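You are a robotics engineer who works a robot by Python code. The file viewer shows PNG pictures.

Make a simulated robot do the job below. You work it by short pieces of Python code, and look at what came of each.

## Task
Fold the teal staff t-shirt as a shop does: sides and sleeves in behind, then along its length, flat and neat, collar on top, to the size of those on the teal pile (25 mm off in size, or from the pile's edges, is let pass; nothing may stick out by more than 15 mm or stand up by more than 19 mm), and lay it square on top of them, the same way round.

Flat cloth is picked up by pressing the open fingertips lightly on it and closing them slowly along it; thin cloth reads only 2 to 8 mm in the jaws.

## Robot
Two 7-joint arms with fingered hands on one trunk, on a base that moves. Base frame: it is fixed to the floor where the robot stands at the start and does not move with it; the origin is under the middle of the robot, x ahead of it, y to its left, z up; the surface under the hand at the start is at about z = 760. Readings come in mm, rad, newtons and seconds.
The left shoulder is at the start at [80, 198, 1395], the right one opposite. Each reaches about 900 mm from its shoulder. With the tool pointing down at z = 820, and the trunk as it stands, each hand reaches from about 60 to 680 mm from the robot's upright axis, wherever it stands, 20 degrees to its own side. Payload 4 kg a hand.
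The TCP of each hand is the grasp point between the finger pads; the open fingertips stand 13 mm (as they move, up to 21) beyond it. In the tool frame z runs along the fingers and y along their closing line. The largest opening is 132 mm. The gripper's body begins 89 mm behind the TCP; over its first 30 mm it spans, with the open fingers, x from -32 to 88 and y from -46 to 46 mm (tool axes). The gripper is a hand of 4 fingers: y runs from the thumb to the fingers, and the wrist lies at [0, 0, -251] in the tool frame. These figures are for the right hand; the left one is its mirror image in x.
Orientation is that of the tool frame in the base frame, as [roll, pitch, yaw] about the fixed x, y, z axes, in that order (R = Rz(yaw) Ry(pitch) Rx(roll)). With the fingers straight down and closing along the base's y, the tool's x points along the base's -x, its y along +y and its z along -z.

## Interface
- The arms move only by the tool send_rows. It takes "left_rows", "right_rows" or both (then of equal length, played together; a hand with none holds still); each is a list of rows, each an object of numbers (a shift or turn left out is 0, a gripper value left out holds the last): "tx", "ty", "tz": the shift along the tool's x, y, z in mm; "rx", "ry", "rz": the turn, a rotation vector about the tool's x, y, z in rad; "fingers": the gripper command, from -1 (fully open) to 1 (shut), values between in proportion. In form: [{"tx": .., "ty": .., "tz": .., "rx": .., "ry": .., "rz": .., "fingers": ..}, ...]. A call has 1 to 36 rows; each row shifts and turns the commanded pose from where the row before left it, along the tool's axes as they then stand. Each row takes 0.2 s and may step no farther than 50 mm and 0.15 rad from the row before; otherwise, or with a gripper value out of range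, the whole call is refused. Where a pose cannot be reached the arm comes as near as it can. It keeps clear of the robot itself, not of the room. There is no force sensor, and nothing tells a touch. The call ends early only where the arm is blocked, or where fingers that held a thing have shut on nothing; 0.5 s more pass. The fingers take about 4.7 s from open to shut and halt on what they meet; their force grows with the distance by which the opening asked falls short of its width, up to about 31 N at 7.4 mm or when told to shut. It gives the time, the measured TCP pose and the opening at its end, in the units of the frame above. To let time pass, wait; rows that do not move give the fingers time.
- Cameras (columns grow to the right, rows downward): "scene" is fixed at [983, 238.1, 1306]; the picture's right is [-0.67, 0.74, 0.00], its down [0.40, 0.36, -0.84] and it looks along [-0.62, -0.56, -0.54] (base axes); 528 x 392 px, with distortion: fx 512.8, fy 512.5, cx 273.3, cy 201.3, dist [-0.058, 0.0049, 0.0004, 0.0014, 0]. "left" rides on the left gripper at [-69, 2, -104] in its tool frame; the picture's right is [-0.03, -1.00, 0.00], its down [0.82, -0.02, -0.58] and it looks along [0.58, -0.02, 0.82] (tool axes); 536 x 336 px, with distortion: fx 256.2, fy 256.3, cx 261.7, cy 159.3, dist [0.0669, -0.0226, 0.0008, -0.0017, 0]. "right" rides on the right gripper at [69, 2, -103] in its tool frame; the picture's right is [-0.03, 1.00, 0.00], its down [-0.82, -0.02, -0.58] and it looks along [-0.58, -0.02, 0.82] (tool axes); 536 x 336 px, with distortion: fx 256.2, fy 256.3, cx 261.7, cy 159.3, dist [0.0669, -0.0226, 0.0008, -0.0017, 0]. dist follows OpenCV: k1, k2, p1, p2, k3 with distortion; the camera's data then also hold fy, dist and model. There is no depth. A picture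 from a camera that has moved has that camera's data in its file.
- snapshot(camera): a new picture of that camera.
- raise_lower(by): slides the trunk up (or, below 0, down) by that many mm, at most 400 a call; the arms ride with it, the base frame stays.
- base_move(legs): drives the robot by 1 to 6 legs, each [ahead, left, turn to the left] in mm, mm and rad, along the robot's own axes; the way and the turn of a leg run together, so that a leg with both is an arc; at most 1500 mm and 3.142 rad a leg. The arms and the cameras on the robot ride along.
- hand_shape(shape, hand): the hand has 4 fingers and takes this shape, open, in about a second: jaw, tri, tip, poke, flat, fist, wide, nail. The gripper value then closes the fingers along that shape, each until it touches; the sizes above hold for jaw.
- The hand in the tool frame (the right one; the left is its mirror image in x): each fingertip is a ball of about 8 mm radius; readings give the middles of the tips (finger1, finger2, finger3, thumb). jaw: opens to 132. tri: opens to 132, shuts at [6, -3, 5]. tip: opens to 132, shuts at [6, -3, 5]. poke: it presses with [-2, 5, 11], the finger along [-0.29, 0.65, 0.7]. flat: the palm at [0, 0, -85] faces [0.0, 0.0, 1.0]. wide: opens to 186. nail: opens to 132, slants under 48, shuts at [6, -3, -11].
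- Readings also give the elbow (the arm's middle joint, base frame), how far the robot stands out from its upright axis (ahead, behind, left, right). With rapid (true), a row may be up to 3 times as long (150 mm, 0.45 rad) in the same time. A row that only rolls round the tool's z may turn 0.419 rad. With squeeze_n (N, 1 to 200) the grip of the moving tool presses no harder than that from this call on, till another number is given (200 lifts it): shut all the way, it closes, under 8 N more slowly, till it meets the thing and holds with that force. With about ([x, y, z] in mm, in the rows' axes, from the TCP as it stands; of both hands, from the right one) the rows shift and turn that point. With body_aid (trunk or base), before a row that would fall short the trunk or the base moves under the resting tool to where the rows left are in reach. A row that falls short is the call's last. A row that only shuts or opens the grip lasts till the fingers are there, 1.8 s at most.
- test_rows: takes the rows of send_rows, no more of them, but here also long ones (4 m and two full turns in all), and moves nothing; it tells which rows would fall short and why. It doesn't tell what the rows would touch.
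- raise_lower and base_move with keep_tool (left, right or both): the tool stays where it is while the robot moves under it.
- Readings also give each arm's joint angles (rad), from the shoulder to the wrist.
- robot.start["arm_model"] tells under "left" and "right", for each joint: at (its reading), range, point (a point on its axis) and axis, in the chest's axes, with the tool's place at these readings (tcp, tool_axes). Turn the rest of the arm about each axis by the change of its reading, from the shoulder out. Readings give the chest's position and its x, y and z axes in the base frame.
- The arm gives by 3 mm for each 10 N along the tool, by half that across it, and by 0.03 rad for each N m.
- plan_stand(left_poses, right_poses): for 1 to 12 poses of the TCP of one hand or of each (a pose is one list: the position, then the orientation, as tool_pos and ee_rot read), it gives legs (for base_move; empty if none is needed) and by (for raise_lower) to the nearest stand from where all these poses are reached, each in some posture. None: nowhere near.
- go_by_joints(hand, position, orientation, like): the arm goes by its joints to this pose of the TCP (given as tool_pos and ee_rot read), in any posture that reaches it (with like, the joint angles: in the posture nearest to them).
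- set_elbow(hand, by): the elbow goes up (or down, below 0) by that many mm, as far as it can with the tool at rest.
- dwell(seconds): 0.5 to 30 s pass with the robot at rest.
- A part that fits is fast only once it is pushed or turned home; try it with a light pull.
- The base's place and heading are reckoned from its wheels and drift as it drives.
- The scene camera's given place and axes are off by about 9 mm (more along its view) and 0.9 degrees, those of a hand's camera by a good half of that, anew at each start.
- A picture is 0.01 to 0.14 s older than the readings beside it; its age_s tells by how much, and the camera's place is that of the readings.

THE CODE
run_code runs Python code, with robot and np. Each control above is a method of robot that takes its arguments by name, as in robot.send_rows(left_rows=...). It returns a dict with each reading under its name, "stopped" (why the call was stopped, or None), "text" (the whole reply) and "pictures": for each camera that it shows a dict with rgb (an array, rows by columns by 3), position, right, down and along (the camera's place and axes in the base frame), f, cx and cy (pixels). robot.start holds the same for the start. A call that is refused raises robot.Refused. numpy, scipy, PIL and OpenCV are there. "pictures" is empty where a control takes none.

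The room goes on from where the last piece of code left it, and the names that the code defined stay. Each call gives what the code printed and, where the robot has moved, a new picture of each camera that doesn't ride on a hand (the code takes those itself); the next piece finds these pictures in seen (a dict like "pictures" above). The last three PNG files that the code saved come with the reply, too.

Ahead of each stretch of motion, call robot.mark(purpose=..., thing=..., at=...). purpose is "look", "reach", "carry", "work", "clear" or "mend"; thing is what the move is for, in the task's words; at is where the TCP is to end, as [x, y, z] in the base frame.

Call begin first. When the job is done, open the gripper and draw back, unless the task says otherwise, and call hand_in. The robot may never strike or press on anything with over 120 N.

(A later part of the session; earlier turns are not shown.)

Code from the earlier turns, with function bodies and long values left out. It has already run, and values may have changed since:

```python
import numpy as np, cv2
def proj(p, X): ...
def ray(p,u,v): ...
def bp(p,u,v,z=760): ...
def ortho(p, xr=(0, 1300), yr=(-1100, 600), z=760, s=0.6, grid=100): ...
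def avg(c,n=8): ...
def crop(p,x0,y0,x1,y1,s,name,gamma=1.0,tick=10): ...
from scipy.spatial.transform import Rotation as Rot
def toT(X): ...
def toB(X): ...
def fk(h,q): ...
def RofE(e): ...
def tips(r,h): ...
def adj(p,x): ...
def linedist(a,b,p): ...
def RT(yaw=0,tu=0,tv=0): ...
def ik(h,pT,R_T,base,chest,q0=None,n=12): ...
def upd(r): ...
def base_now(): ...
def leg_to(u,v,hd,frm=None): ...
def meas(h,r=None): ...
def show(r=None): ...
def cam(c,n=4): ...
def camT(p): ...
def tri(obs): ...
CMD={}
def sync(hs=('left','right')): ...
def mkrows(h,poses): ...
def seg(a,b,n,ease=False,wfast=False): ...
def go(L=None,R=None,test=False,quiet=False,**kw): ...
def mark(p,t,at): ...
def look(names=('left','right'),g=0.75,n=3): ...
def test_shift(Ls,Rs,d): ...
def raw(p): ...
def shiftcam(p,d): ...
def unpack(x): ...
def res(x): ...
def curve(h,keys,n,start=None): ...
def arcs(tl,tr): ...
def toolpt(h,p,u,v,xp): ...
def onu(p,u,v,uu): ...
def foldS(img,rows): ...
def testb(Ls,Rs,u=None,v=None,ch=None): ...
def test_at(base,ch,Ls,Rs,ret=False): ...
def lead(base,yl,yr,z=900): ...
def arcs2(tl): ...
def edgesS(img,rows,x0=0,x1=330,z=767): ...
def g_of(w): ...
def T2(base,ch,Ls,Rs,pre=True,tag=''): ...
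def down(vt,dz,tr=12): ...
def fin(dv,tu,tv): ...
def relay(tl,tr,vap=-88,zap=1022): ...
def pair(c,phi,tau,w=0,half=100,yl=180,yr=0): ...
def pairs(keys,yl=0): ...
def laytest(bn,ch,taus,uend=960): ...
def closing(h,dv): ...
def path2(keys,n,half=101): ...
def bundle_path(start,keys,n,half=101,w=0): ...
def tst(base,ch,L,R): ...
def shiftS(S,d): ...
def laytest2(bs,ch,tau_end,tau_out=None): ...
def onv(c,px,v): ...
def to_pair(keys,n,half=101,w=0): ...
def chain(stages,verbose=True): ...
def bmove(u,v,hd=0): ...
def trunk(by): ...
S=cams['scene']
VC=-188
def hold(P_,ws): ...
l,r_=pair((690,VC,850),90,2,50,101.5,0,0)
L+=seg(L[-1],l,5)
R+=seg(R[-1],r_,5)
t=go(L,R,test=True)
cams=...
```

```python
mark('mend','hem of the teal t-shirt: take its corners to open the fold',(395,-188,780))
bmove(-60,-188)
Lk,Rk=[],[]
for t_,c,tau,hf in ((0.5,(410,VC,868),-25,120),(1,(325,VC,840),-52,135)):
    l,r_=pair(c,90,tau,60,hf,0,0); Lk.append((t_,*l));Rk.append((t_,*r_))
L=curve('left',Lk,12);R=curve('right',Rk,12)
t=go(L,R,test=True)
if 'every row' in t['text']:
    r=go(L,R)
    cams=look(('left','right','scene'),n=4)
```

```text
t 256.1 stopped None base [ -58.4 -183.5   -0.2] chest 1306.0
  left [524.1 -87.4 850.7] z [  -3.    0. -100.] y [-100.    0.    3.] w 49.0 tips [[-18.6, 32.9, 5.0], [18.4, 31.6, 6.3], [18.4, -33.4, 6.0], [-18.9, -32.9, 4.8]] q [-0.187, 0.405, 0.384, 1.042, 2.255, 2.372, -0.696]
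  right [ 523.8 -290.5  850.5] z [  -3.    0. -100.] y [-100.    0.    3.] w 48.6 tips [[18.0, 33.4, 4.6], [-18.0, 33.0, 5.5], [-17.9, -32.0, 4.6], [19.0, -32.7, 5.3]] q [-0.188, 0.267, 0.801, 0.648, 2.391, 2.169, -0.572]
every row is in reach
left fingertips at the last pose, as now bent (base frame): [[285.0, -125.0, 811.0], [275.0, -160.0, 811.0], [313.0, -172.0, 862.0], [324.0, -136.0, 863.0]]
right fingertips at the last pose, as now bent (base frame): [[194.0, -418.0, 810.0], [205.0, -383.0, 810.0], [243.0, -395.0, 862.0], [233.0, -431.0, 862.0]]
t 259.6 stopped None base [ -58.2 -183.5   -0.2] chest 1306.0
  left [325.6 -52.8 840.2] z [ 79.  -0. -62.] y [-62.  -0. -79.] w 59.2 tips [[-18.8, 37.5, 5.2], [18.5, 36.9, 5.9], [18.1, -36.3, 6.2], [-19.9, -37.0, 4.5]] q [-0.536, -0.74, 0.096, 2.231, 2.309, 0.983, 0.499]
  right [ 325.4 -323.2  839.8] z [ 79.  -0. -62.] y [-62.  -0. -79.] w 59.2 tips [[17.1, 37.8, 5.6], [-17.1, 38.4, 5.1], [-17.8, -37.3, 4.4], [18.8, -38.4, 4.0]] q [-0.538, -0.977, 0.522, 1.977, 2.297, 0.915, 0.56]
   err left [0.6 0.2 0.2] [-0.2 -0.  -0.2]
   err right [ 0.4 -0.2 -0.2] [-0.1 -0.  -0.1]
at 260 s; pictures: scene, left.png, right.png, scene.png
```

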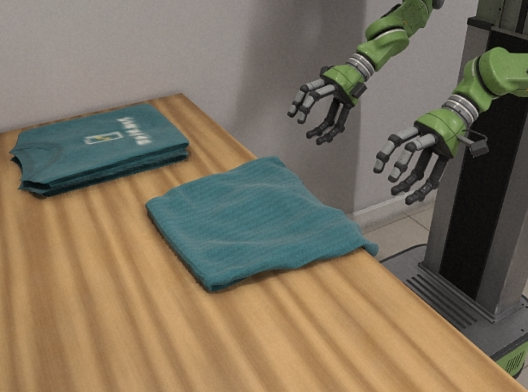

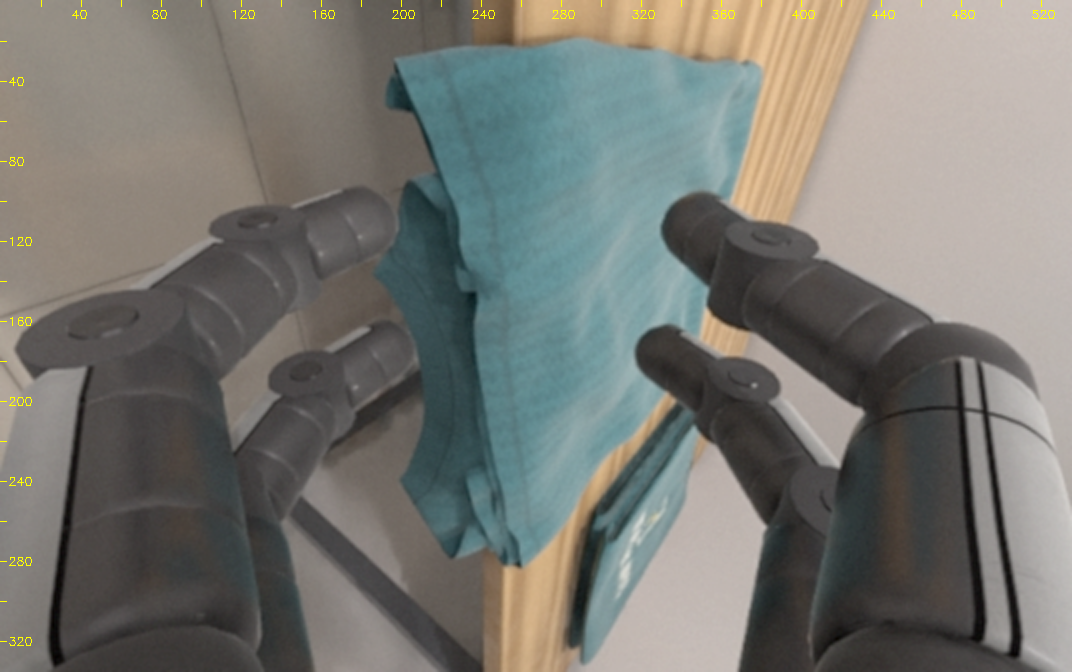

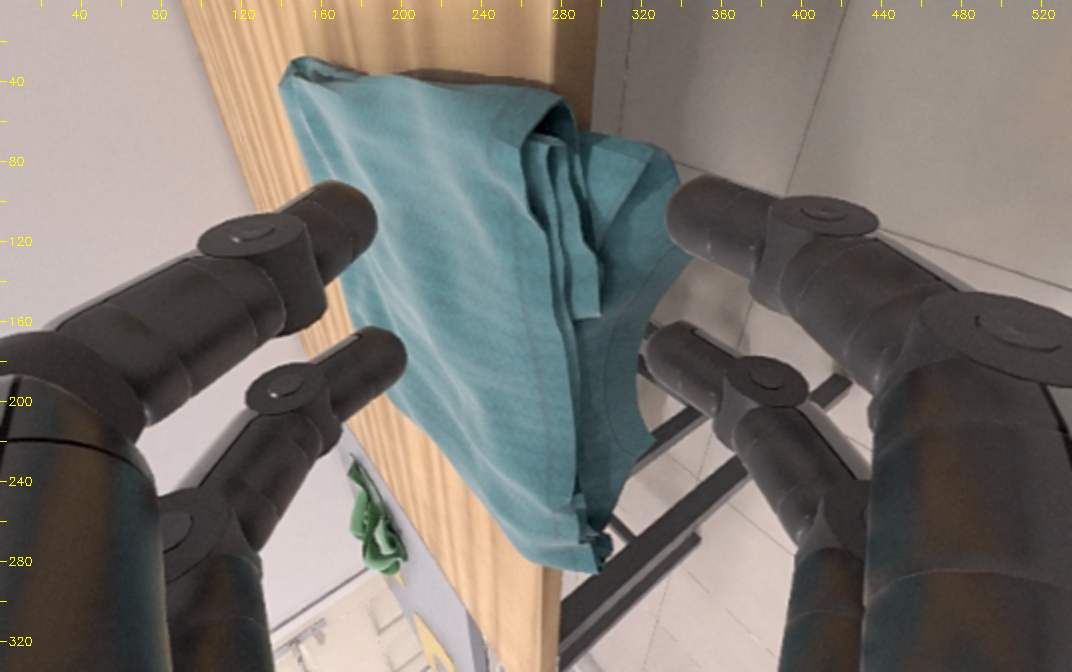

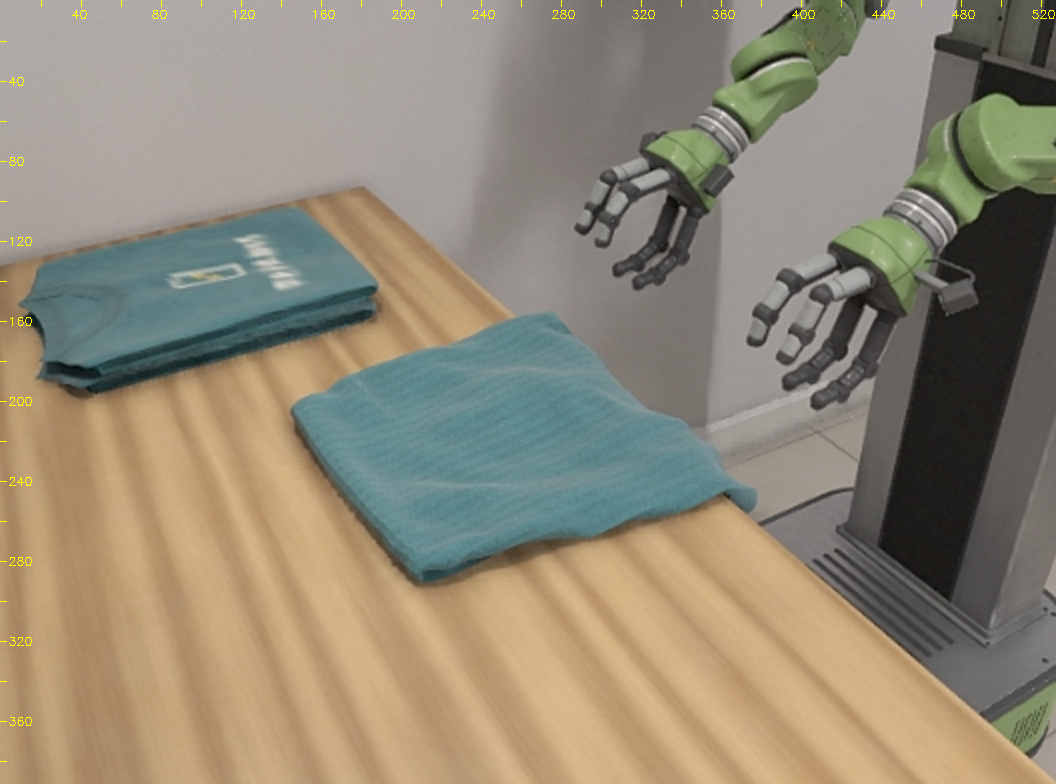

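```python
cams=look(('left','right','scene'),n=8);Lc=cams['left'];Rc=cams['right'];S=cams['scene']
crop(Lc,170,10,330,300,4,'l1.png',0.7,10)
crop(Rc,220,30,360,300,4,'r1.png',0.7,10)
crop(S,130,140,400,310,4,'s1.png',0.7,10)
```

```text
at 260 s; pictures: l1.png, r1.png, s1.png
```

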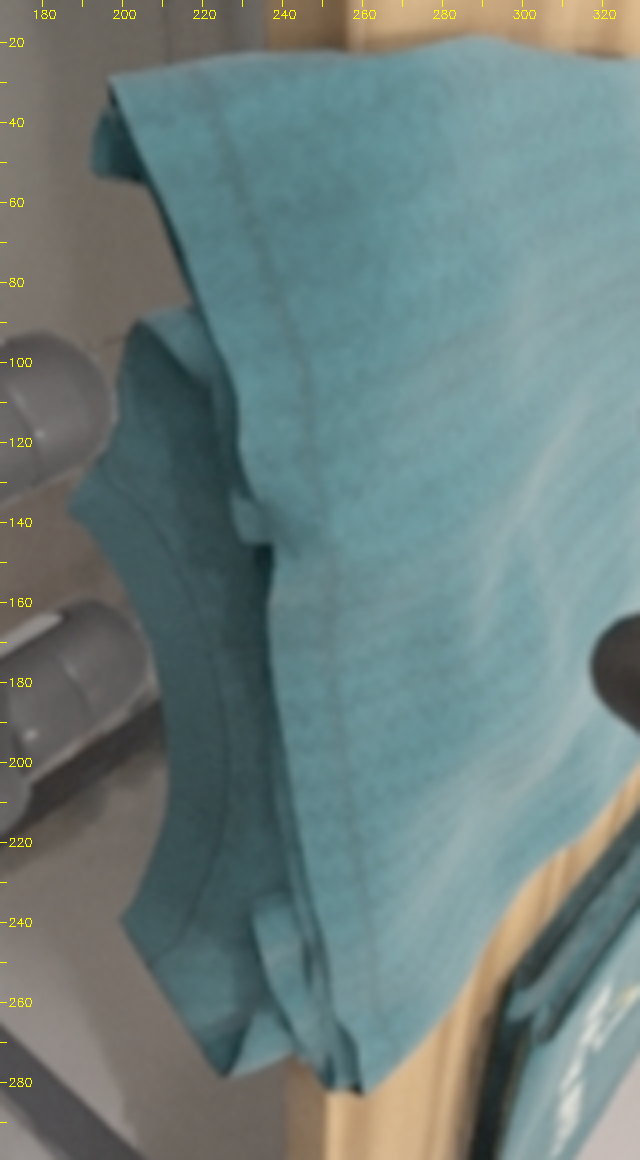

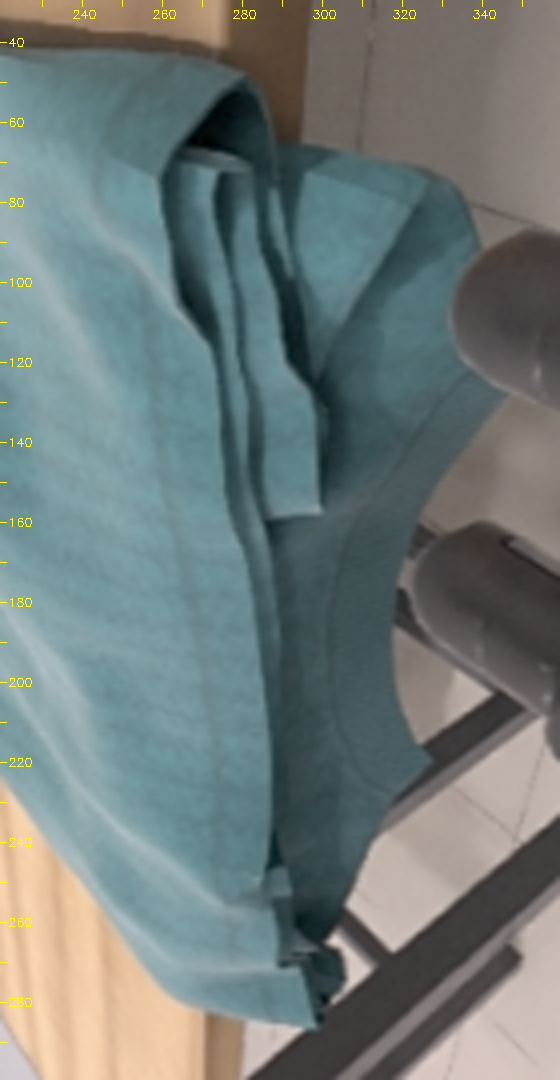

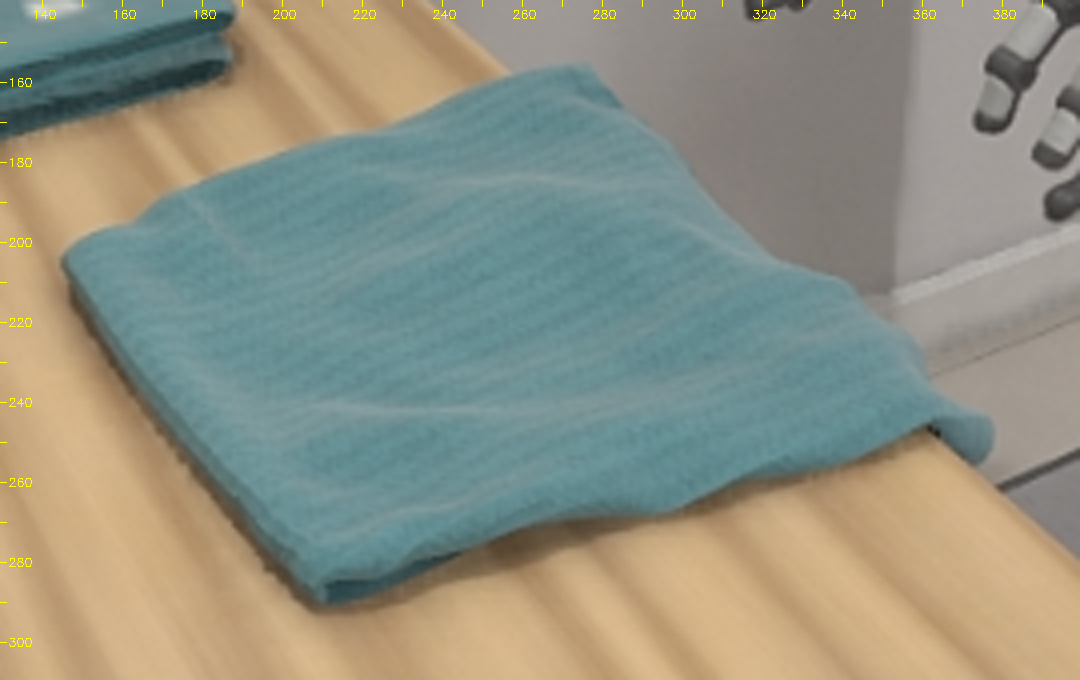

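```python
F={'neckL':((187,137),(327,220)),'neckR':((200,239),(346,129)),'hemL':((197,29),(299,286)),'hemL low':((193,52),(305,275)),
'flapR in':((233,237),(299,157)),'hemR':((260,283),(279,48)),'hemR top':((258,266),(260,75)),'shR':((225,278),(328,72)),'shL':((203,91),(303,264)),'flapL in':((230,145),(291,247)),'flapR loop':((251,282),(283,70))}
for k,(a,b_) in F.items():
    X,e=tri([(Lc,a),(Rc,b_)]); print(k,X.round(),e)
print('hemL/S',tri([(Lc,(197,29)),(S,(377,246))]),tri([(Lc,(193,52)),(S,(373,255))]))
print('hemR/S',tri([(Rc,(262,68)),(S,(275,156))]))
print('edge',[tuple(bp(Lc,*p,761).round()[:2]) for p in ((257,5),(251,320))],[tuple(bp(Rc,*p,761).round()[:2]) for p in ((274,5),(271,320))])
print('fold L',tri([(Lc,(379,33)),(S,(211,286))]),'fold R',tri([(Rc,(143,30)),(S,(146,205))]))
print('left side',[tuple(bp(Lc,*p,770).round()[:2]) for p in ((240,23),(265,23),(290,19),(320,24),(345,30))])
print('right side',[tuple(bp(Rc,*p,775).round()[:2]) for p in ((270,45),(240,42),(220,41),(200,37),(170,37),(150,29))])
```

```text
neckL [ 380. -125.  696.] [1.0, 1.0]
neckR [ 367. -269.  709.] [0.6, 0.6]
hemL [377. -18. 739.] [0.8, 0.8]
hemL low [377. -35. 729.] [0.0, 0.0]
flapR in [ 384. -247.  752.] [0.2, 0.2]
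hemR [ 399. -344.  776.] [7.3, 7.3]
hemR top [ 412. -322.  772.] [1.5, 1.5]
shR [ 371. -328.  744.] [1.2, 1.2]
shL [379. -65. 734.] [0.3, 0.3]
flapL in [ 385. -113.  755.] [0.6, 0.6]
flapR loop [ 389. -331.  773.] [2.5, 2.5]
hemL/S (array([370.9, -17.2, 746. ]), [0.8, 0.8]) (array([374.8, -29. , 726.6]), [7.0, 7.0])
hemR/S (array([ 394.4, -332.7,  784.5]), [1.0, 1.0])
edge [(np.float64(416.0), np.float64(-4.0)), (np.float64(407.0), np.float64(-492.0))] [(np.float64(411.0), np.float64(-368.0)), (np.float64(416.0), np.float64(126.0))]
fold L (array([671.3, -47.8, 775.9]), [6.1, 6.1]) fold R (array([ 686.4, -318.5,  772.3]), [6.9, 6.9])
left side [(np.float64(387.0), np.float64(-12.0)), (np.float64(415.0), np.float64(-14.0)), (np.float64(449.0), np.float64(-15.0)), (np.float64(504.0), np.float64(-24.0)), (np.float64(570.0), np.float64(-37.0))]
right side [(np.float64(398.0), np.float64(-346.0)), (np.float64(436.0), np.float64(-343.0)), (np.float64(469.0), np.float64(-339.0)), (np.float64(509.0), np.float64(-337.0)), (np.float64(592.0), np.float64(-326.0)), (np.float64(663.0), np.float64(-326.0))]
at 260 s; pictures: none, as the robot has not moved
```

```python
def dens(pl,n=30):
    pl=np.array(pl,float); return np.vstack([np.linspace(pl[i],pl[i+1],n,endpoint=False) for i in range(len(pl)-1)]+[pl[-1:]])
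def match(cA,plA,cB,plB):
    B=dens(plB); out=[]
    for a in plA:
        best=min((tri([(cA,a),(cB,tuple(q))]) for q in B),key=lambda x:x[1][0])
        out.append((tuple(int(round(x)) for x in best[0]),best[1][0]))
    return out
hemL_=[(197,29),(207,55),(218,82),(228,105),(230,125),(237,145),(237,170),(240,200),(247,230),(254,255),(259,275)]
hemS=[(275,156),(286,167),(296,176),(305,189),(320,202),(338,209),(350,219),(357,224),(362,238),(377,246)]
for x in match(Lc,hemL_,S,hemS): print(x)
hemR_=[(279,48),(266,62),(260,75),(262,100),(272,116),(275,150),(283,180),(287,210),(286,248),(290,268),(299,286)]
print()
for x in match(Rc,hemR_,S,hemS): print(x)
def onu(c,px,u):
    d=ray(c,*px); t=(u-c['position'][0])/d[0]; return c['position']+t*d
print('neckline centre',tri([(Lc,(212,195)),(Rc,(318,185))]),tri([(Lc,(226,195)),(Rc,(302,190))]))
print(Lc['position'],Rc['position'])
```

```text
((371, -17, 746), 0.8)
((376, -34, 747), 0.1)
((380, -53, 752), 0.0)
((377, -68, 764), 0.2)
((378, -86, 764), 0.1)
((382, -106, 767), 0.2)
((384, -137, 764), 0.1)
((390, -184, 760), 0.2)
((392, -230, 768), 0.1)
((393, -270, 778), 0.0)
((396, -311, 785), 0.1)

((386, -346, 776), 0.7)
((392, -337, 782), 1.2)
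((396, -329, 786), 0.1)
((396, -309, 785), 0.1)
((392, -295, 778), 0.1)
((391, -262, 775), 0.1)
((392, -220, 764), 0.1)
((389, -176, 759), 0.1)
((381, -125, 766), 0.1)
((376, -86, 762), 0.0)
((373, -30, 745), 0.0)
neckline centre (array([ 383.4, -195.7,  720.3]), [1.2, 1.2]) (array([ 391.3, -191.8,  736.4]), [0.8, 0.8])
[243.4  15.3 900.6] [ 246.5 -386.7  898.9]
at 260 s; pictures: none, as the robot has not moved
```

```python
def PO(h,tip,tau,w,which='low',phi=90):
    "pose that puts the middle of the lower (+y) or upper tips at tip"
    Rm=Rot.from_euler('z',np.radians(phi)).as_matrix()@RT(0,0,tau)
    s={'low':1,'up':-1,'mid':0}[which]
    return (np.array(tip,float)-Rm@np.array([0,s*(w/2+8),5]),Rm,w)
mark('mend','hem of the teal t-shirt: lift its middle to reach the side flaps',(410,-190,795))
vh=-190
ks=[(0.3,*PO('right',(335,-235,775),-58,50)),(0.55,*PO('right',(362,vh,738),-60,50)),(0.72,*PO('right',(393,vh,741),-60,50)),(0.85,*PO('right',(397,vh,757),-60,50)),(1,*PO('right',(405,vh,778),-60,50))]
R=curve('right',ks,20)
t=go(None,R,test=True)
if 'every row' in t['text']:
    r=go(None,R)
    cams=look(('left','right','scene'),n=3)
```

```text
every row is in reach
right fingertips at the last pose, as now bent (base frame): [[323.0, -319.0, 773.0], [334.0, -284.0, 773.0], [370.0, -295.0, 838.0], [359.0, -331.0, 839.0]]
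t 264.0 stopped None base [ -58.2 -183.5   -0.2] chest 1306.0
  left [325.8 -52.5 840. ] z [ 79.  -0. -62.] y [-62.  -0. -79.] w 59.2 tips [[-18.8, 37.5, 5.2], [18.5, 36.9, 5.9], [18.1, -36.3, 6.2], [-19.9, -37.0, 4.5]] q [-0.539, -0.742, 0.096, 2.232, 2.307, 0.983, 0.501]
  right [ 418.2 -189.5  809.1] z [ 87.  -0. -50.] y [-50.   0. -87.] w 49.3 tips [[17.9, 32.6, 4.9], [-17.9, 33.4, 4.6], [-17.9, -33.6, 5.7], [18.8, -33.0, 6.7]] q [-0.838, -0.454, 0.442, 1.527, 1.908, 1.068, 0.915]
   err left [0.8 0.5 0. ] [-0.2  0.1 -0.2]
   err right [1.  0.5 0. ] [-0.  -0.3 -0. ]
at 265 s; pictures: scene, left.png, right.png, scene.png
```

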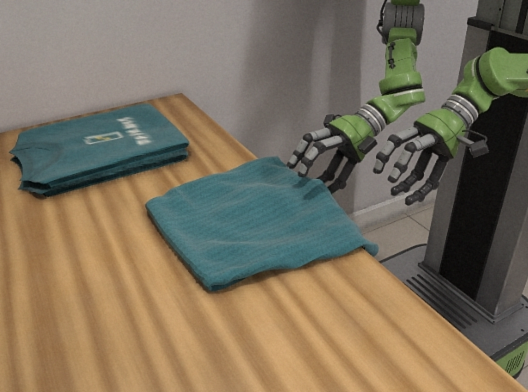

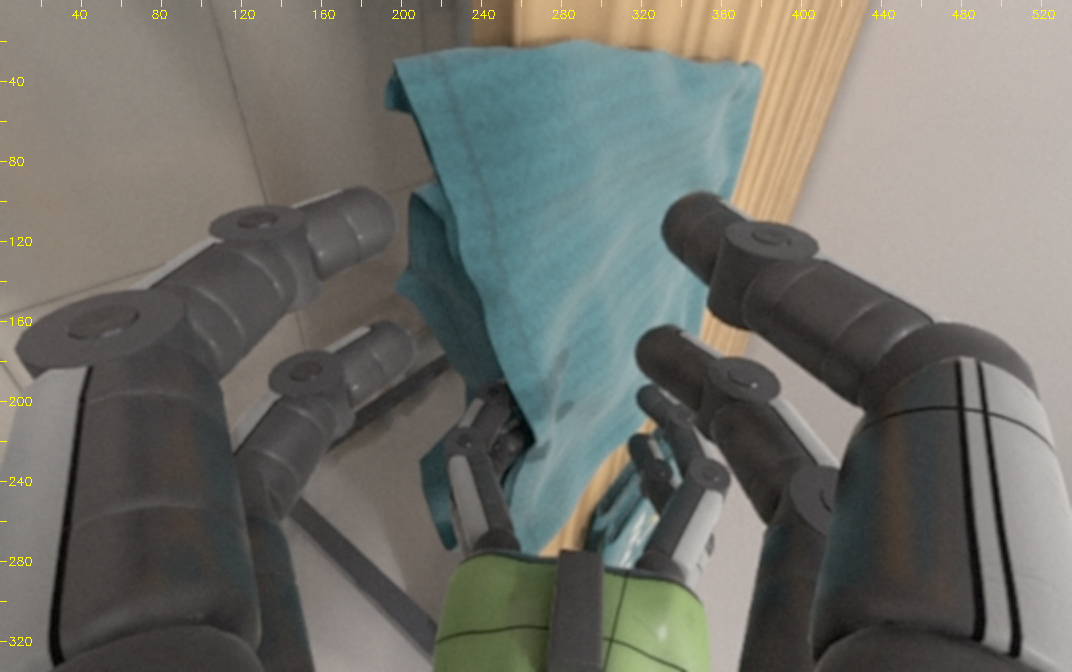

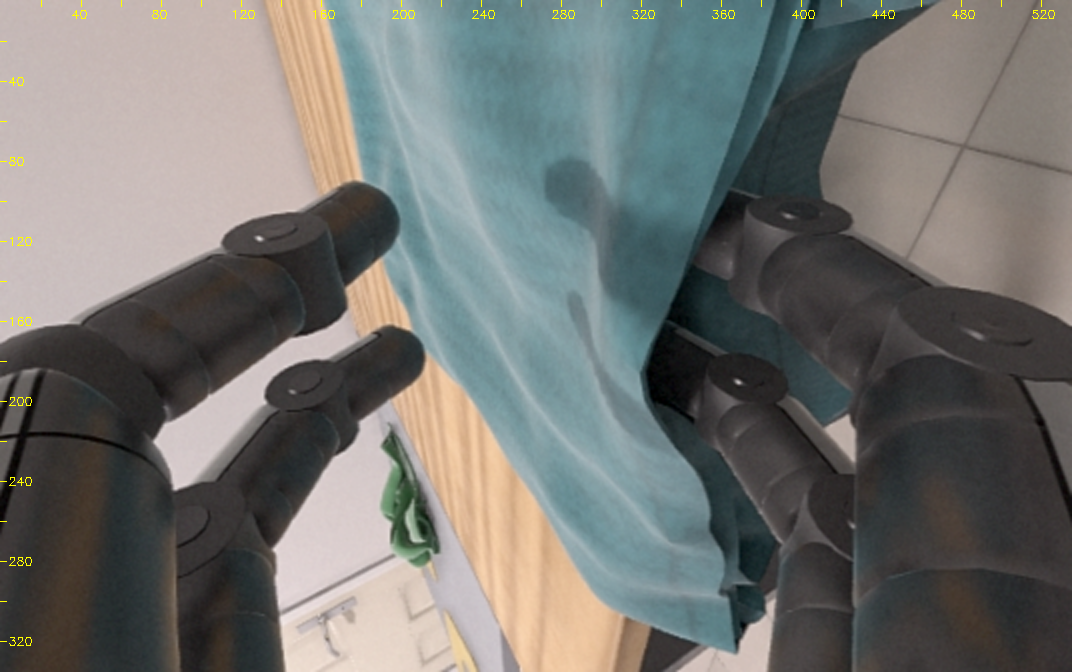

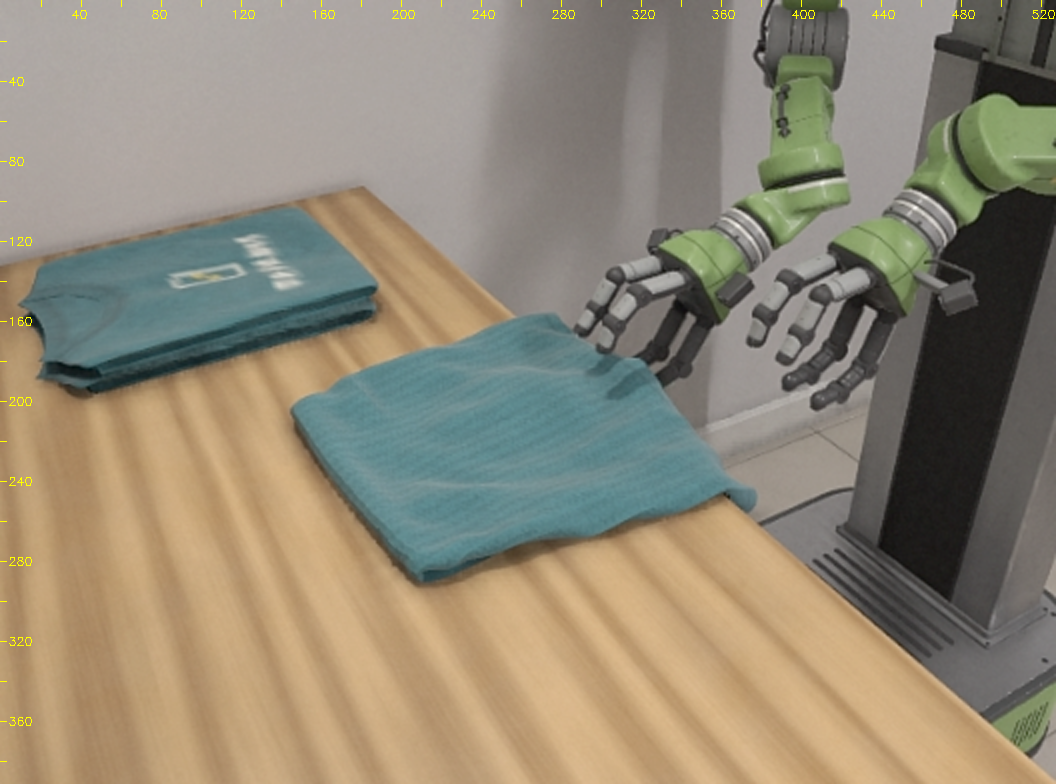

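```python
ks=[(0.35,*PO('right',(420,vh,790),-60,44)),(1,*PO('right',(424,vh,800),-60,0))]
R=curve('right',ks,11); R+=[R[-1]]
r=go(None,R)
cams=look(('left','right'),n=2)
```

```text
t 268.0 stopped None base [ -58.2 -183.5   -0.2] chest 1306.0
  left [325.8 -52.5 840. ] z [ 79.  -0. -62.] y [-62.  -0. -79.] w 59.2 tips [[-18.8, 37.5, 5.2], [18.5, 36.9, 5.9], [18.1, -36.3, 6.2], [-19.9, -37.0, 4.5]] q [-0.539, -0.742, 0.096, 2.232, 2.307, 0.983, 0.501]
  right [ 425.5 -190.1  809.6] z [ 87.  -0. -50.] y [-50.   0. -87.] w 0.0 tips [[18.1, 8.9, 7.3], [-18.8, 9.0, 7.2], [-17.7, -8.5, 6.3], [17.9, -7.8, 7.3]] q [-0.817, -0.44, 0.442, 1.515, 1.923, 1.051, 0.902]
   err left [0.8 0.5 0. ] [-0.2  0.1 -0.2]
   err right [ 1.8 -0.1  0.2] [-0.  -0.3 -0. ]
at 269 s; pictures: scene, left.png, right.png
```

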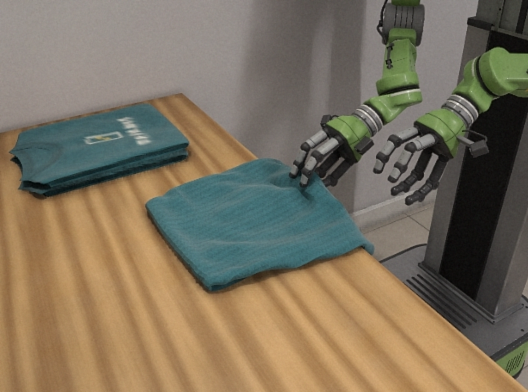

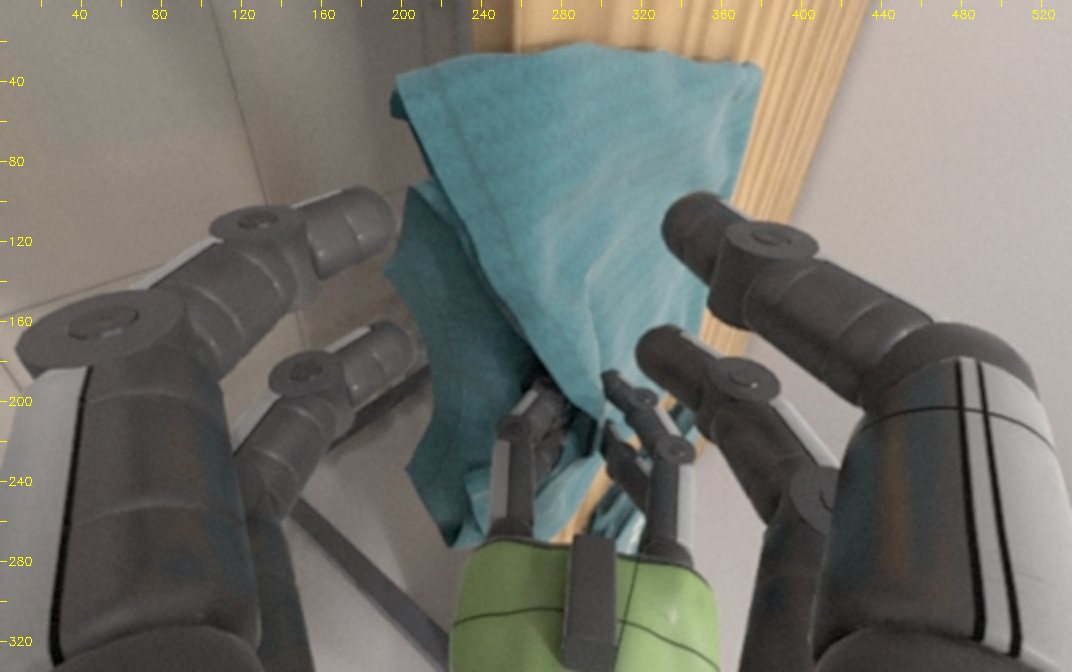

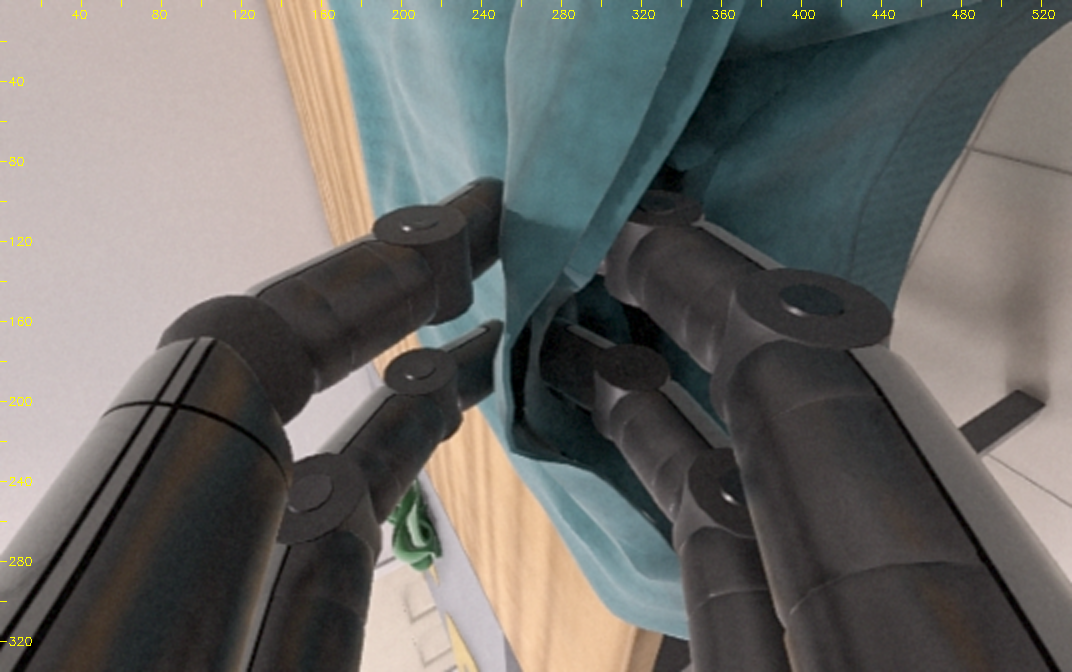

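```python
ks=[(0.5,*PO('right',(440,vh,852),-55,0,'mid')),(1,*PO('right',(466,vh,895),-48,0,'mid'))]
R=curve('right',ks,10)
L=seg(CMD['left'],PO('left',(335,-65,790),-66,56,'mid'),10,ease=True)
t=go(L,R,test=True)
if 'every row' in t['text']:
    r=go(L,R)
    cams=look(('left','right','scene'),n=4)
```

```text
every row is in reach
left fingertips at the last pose, as now bent (base frame): [[291.0, -140.0, 755.0], [282.0, -175.0, 756.0], [311.0, -184.0, 823.0], [321.0, -148.0, 825.0]]
right fingertips at the last pose, as now bent (base frame): [[380.0, -336.0, 888.0], [392.0, -302.0, 891.0], [400.0, -305.0, 898.0], [390.0, -339.0, 899.0]]
t 275.1 stopped None base [ -58.2 -183.5   -0.2] chest 1306.0
  left [331.4 -64.9 791.7] z [ 91.  -0. -41.] y [-41.  -0. -91.] w 55.8 tips [[-18.4, 35.5, 4.9], [17.8, 36.3, 5.8], [17.7, -36.1, 6.4], [-18.6, -35.9, 5.5]] q [-0.77, -0.613, -0.073, 1.967, 1.653, 0.852, 1.328]
  right [ 463.7 -189.6  898.3] z [ 75.   0. -67.] y [-67.  -0. -75.] w 0.0 tips [[18.1, 8.9, 7.3], [-17.3, 3.4, 5.0], [-18.5, -5.3, 7.4], [17.4, -4.9, 7.0]] q [-0.66, -0.417, 0.73, 1.58, 2.227, 1.429, 0.253]
   err left [ 1.   0.1 -0.3] [-0.3  0.  -0.1]
   err right [ 1.4  0.4 -0. ] [-0.1 -0.3  0.2]
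at 277 s; pictures: scene, left.png, right.png, scene.png
```

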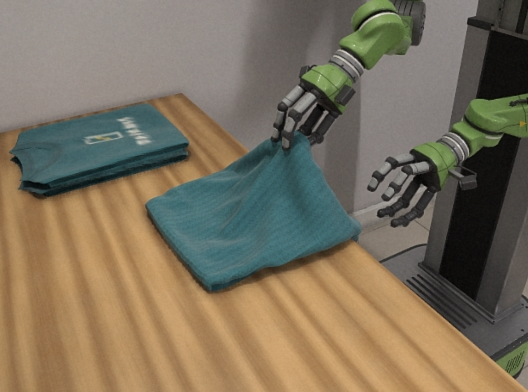

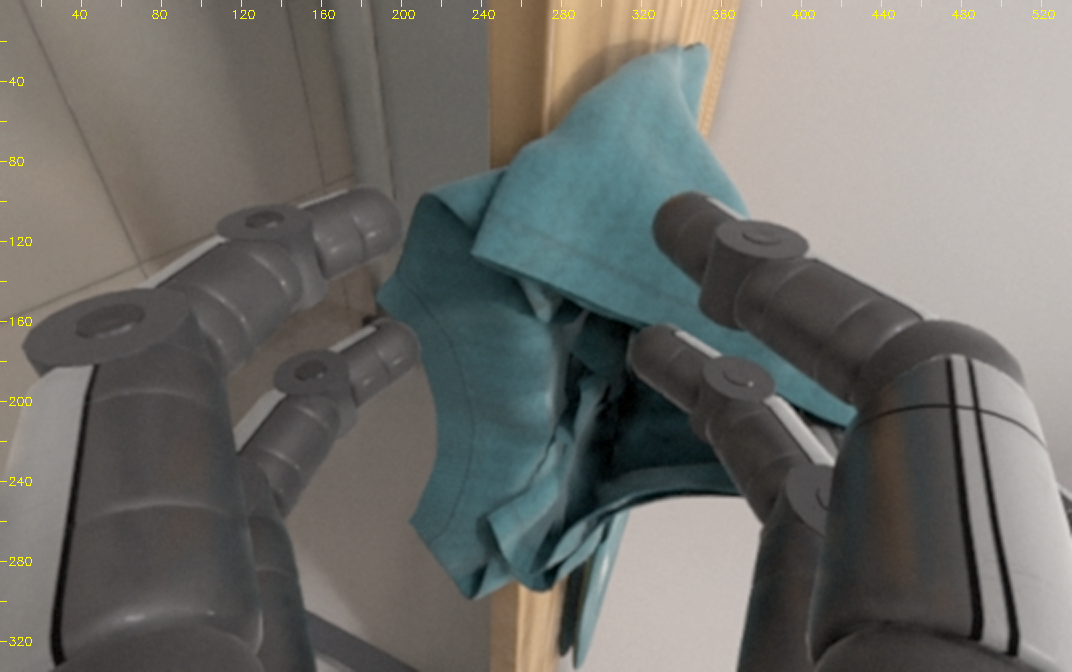

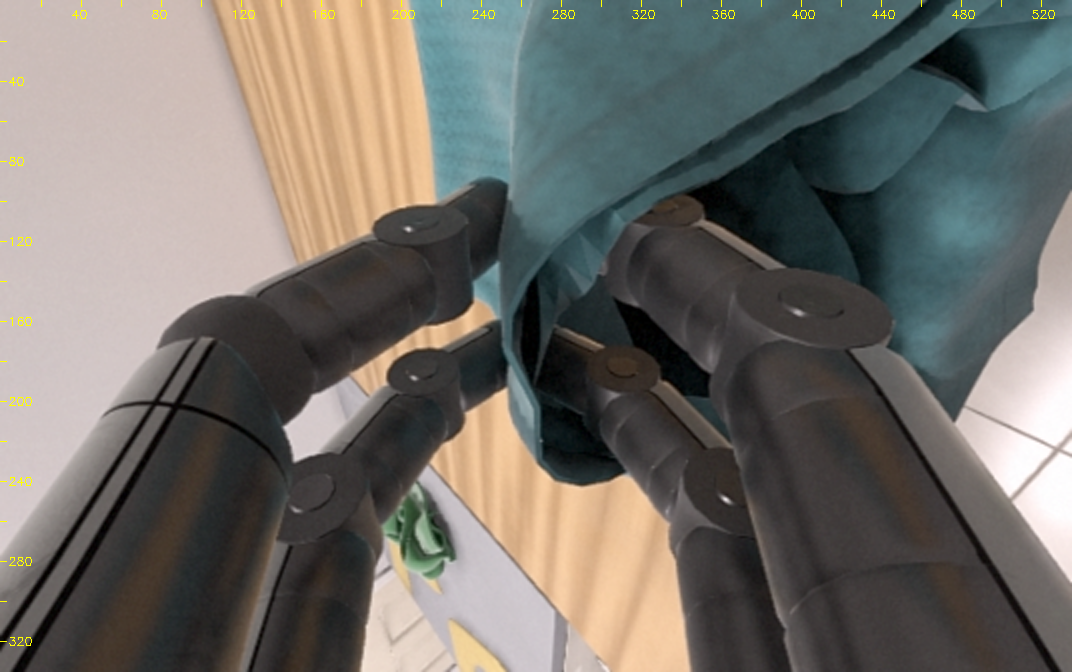

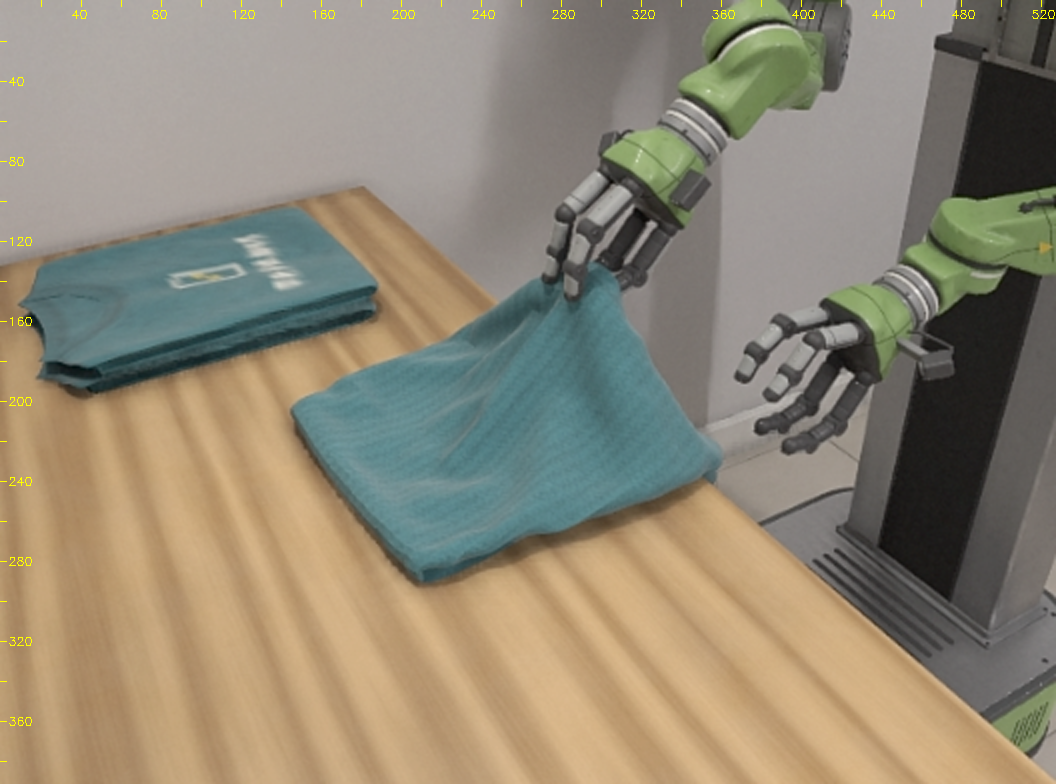

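```python
cams=look(('left','right','scene'),n=10);Lc=cams['left'];Rc=cams['right'];S=cams['scene']
crop(Lc,180,70,380,310,4.5,'l1.png',0.55,10)
crop(Rc,330,0,536,220,4.5,'r1.png',0.55,10)
crop(S,130,120,400,310,4,'s1.png',0.7,10)
```

```text
at 280 s; pictures: l1.png, r1.png, s1.png
```

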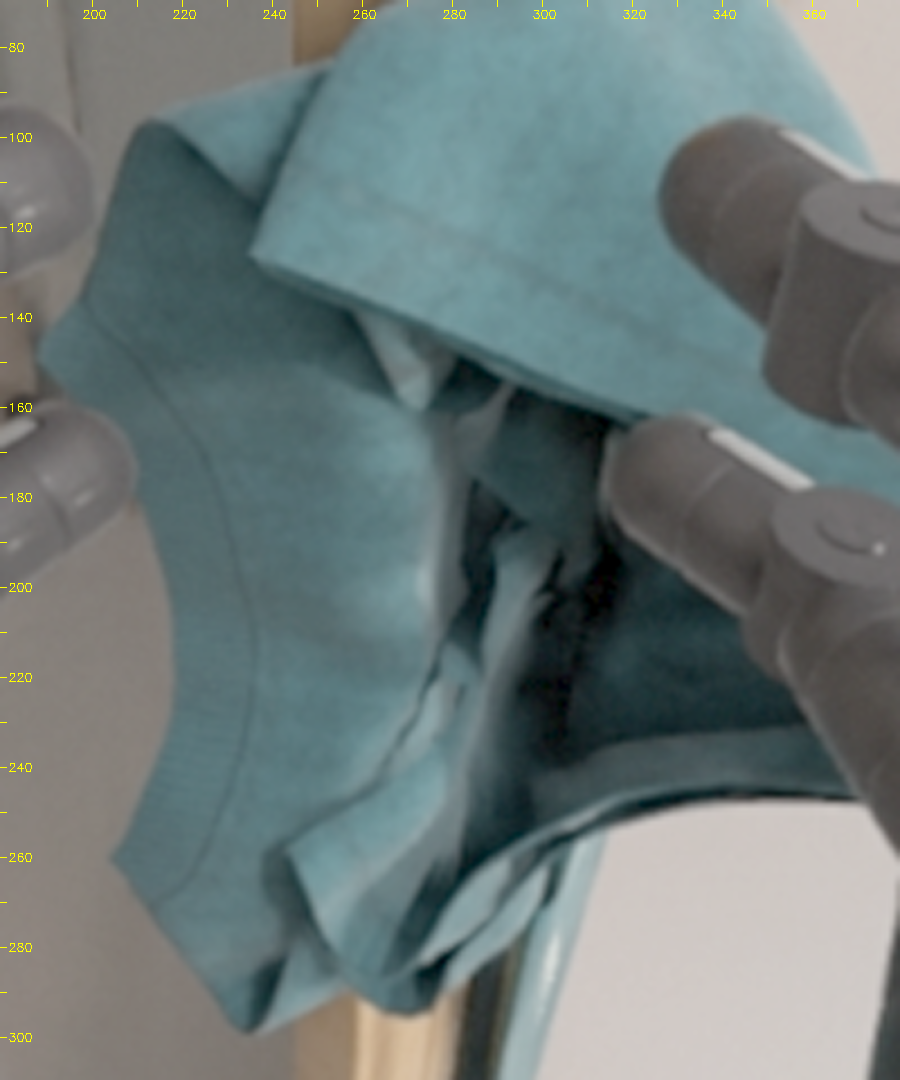

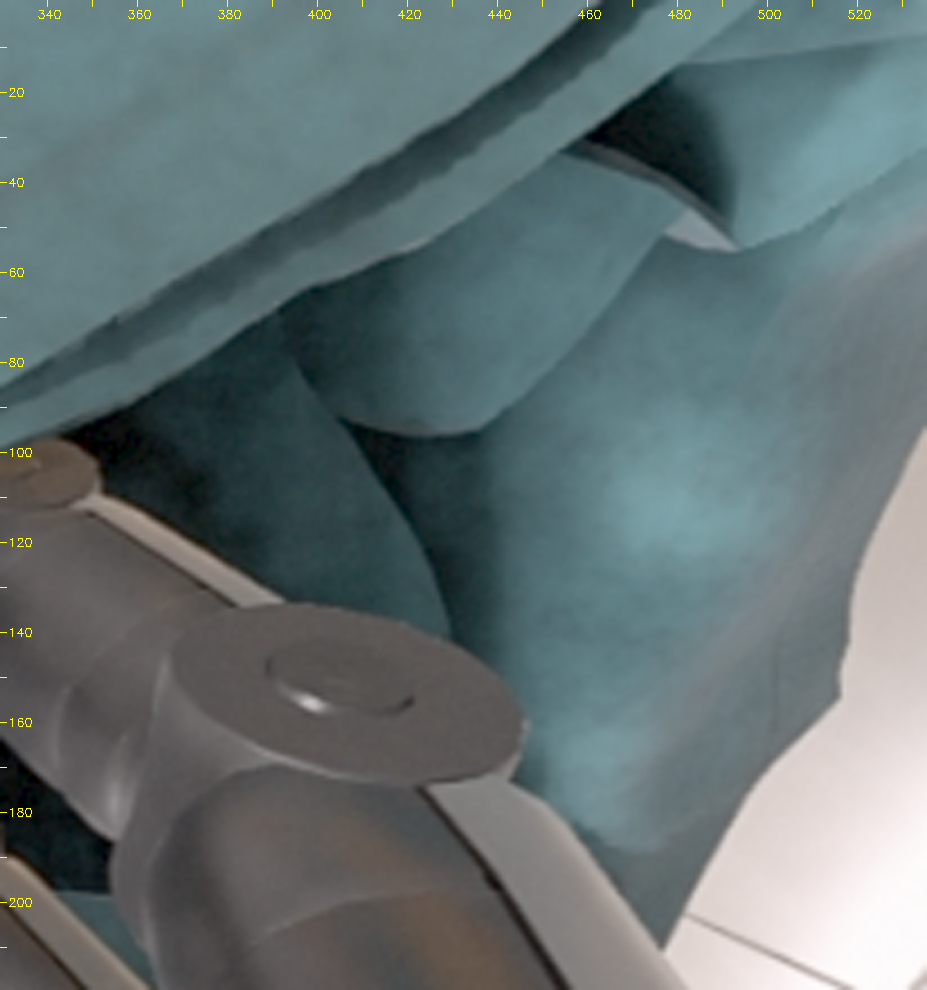

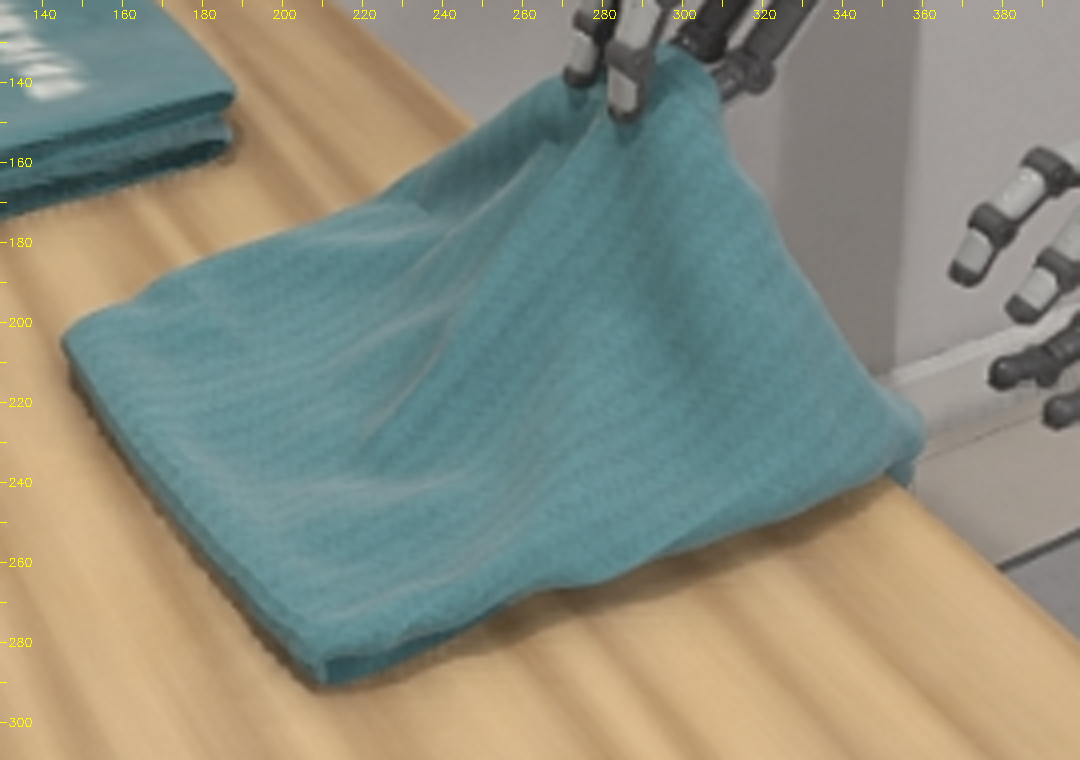

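```python
print(Lc['position'],Rc['position'])
print('hemL',tri([(Lc,(235,126)),(S,(360,226))]))
print('shL',tri([(Lc,(212,96)),(S,(358,238))]))
for nm,px,zs in (('flapL?',(273,160),(765,772,780)),('flapR',(243,258),(750,760,770)),('loopR',(270,295),(765,775,785)),('bumpR',(291,189),(775,790)),('d1',(283,175),(765,775))):
    print(nm,[tuple(int(x) for x in bp(Lc,*px,z)) for z in zs])
for nm,px in (('r1',(493,55)),('r2',(425,97)),('r3',(480,14)),('r4',(400,87)),('r5',(430,140)),('r6',(482,45)),('r7',(455,31))):
    print(nm,[tuple(int(x) for x in bp(Rc,*px,z)) for z in (765,780)])
def epi(cA,px,cB,ds=(100,130,160,200,250,300)):
    d=ray(cA,*px); return [(tuple(int(x) for x in cA['position']+t*d),tuple(int(x) for x in np.ravel(proj(cB,cA['position']+t*d)))) for t in ds]
print(epi(Lc,(273,160),Rc,(180,200,220,240,260,280)))
print(epi(Lc,(243,258),Rc,(260,280,300,320)))
print(epi(Rc,(493,55),Lc,(160,180,200,220)))
```

```text
[236.6   3.1 830.1] [ 388.8 -253.4  962.2]
hemL (array([365.6, -75. , 753.9]), [2.1, 2.1])
shL (array([375. , -64.2, 734. ]), [0.8, 0.8])
flapL? [(415, -132, 765), (396, -118, 772), (374, -101, 780)]
flapR [(381, -244, 750), (363, -213, 760), (345, -182, 770)]
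loopR [(438, -410, 765), (407, -346, 775), (376, -283, 785)]
bumpR [(454, -195, 775), (394, -141, 790)]
d1 [(450, -175, 765), (417, -148, 775)]
r1 [(419, -211, 765), (417, -215, 780)]
r2 [(443, -180, 765), (439, -186, 780)]
r3 [(433, -230, 765), (429, -232, 780)]
r4 [(461, -183, 765), (456, -188, 780)]
r5 [(430, -151, 765), (427, -159, 780)]
r6 [(426, -216, 765), (423, -218, 780)]
r7 [(441, -221, 765), (437, -224, 780)]
[((374, -101, 779), (486, 245)), ((389, -113, 774), (469, 216)), ((404, -124, 768), (453, 188)), ((420, -136, 763), (439, 162)), ((435, -147, 757), (425, 138)), ((450, -159, 752), (412, 116))]
[((362, -213, 760), (-10000, -10000)), ((372, -229, 754), (-10000, -10000)), ((382, -246, 749), (-10000, -10000)), ((391, -263, 743), (-10000, -10000))]
[((412, -220, 807), (305, 240)), ((415, -216, 788), (289, 229)), ((418, -212, 768), (273, 218)), ((421, -208, 749), (258, 208))]
at 280 s; pictures: none, as the robot has not moved
```

```python
mark('mend','left side flap of the teal t-shirt',(400,-125,775))
L=seg(CMD['left'],PO('left',(352,-150,782),-62,50,'mid'),7,ease=True)
t=go(L,None,test=True)
if 'every row' in t['text']:
    r=go(L,None)
    Lold=Lc
    cams=look(('left',),n=8); Lc=cams['left']; crop(Lc,150,0,420,300,3.5,'l1.png',0.55,10)
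```

```text
every row is in reach
left fingertips at the last pose, as now bent (base frame): [[281.0, -226.0, 750.0], [271.0, -261.0, 750.0], [303.0, -271.0, 813.0], [313.0, -235.0, 814.0]]
t 282.4 stopped None base [ -58.2 -183.5   -0.2] chest 1306.0
  left [ 348.  -149.9  784.4] z [ 88.  -0. -47.] y [-47.   0. -88.] w 50.3 tips [[-18.4, 32.8, 4.7], [17.8, 34.0, 6.4], [18.3, -32.9, 6.0], [-19.9, -33.8, 5.2]] q [-1.007, -0.424, -0.005, 1.845, 1.726, 1.182, 1.121]
  right [ 463.8 -189.7  898.1] z [ 75.   0. -66.] y [-66.  -0. -75.] w 0.0 tips [[18.1, 8.9, 7.3], [-17.3, 3.4, 5.0], [-18.5, -5.3, 7.4], [17.4, -4.9, 7.0]] q [-0.661, -0.419, 0.73, 1.58, 2.225, 1.429, 0.253]
   err left [0.4 0.1 0.1] [-0.  -0.1 -0. ]
   err right [ 1.5  0.3 -0.2] [ 0.  -0.4  0.2]
at 282 s; pictures: scene, left.png, l1.png
```

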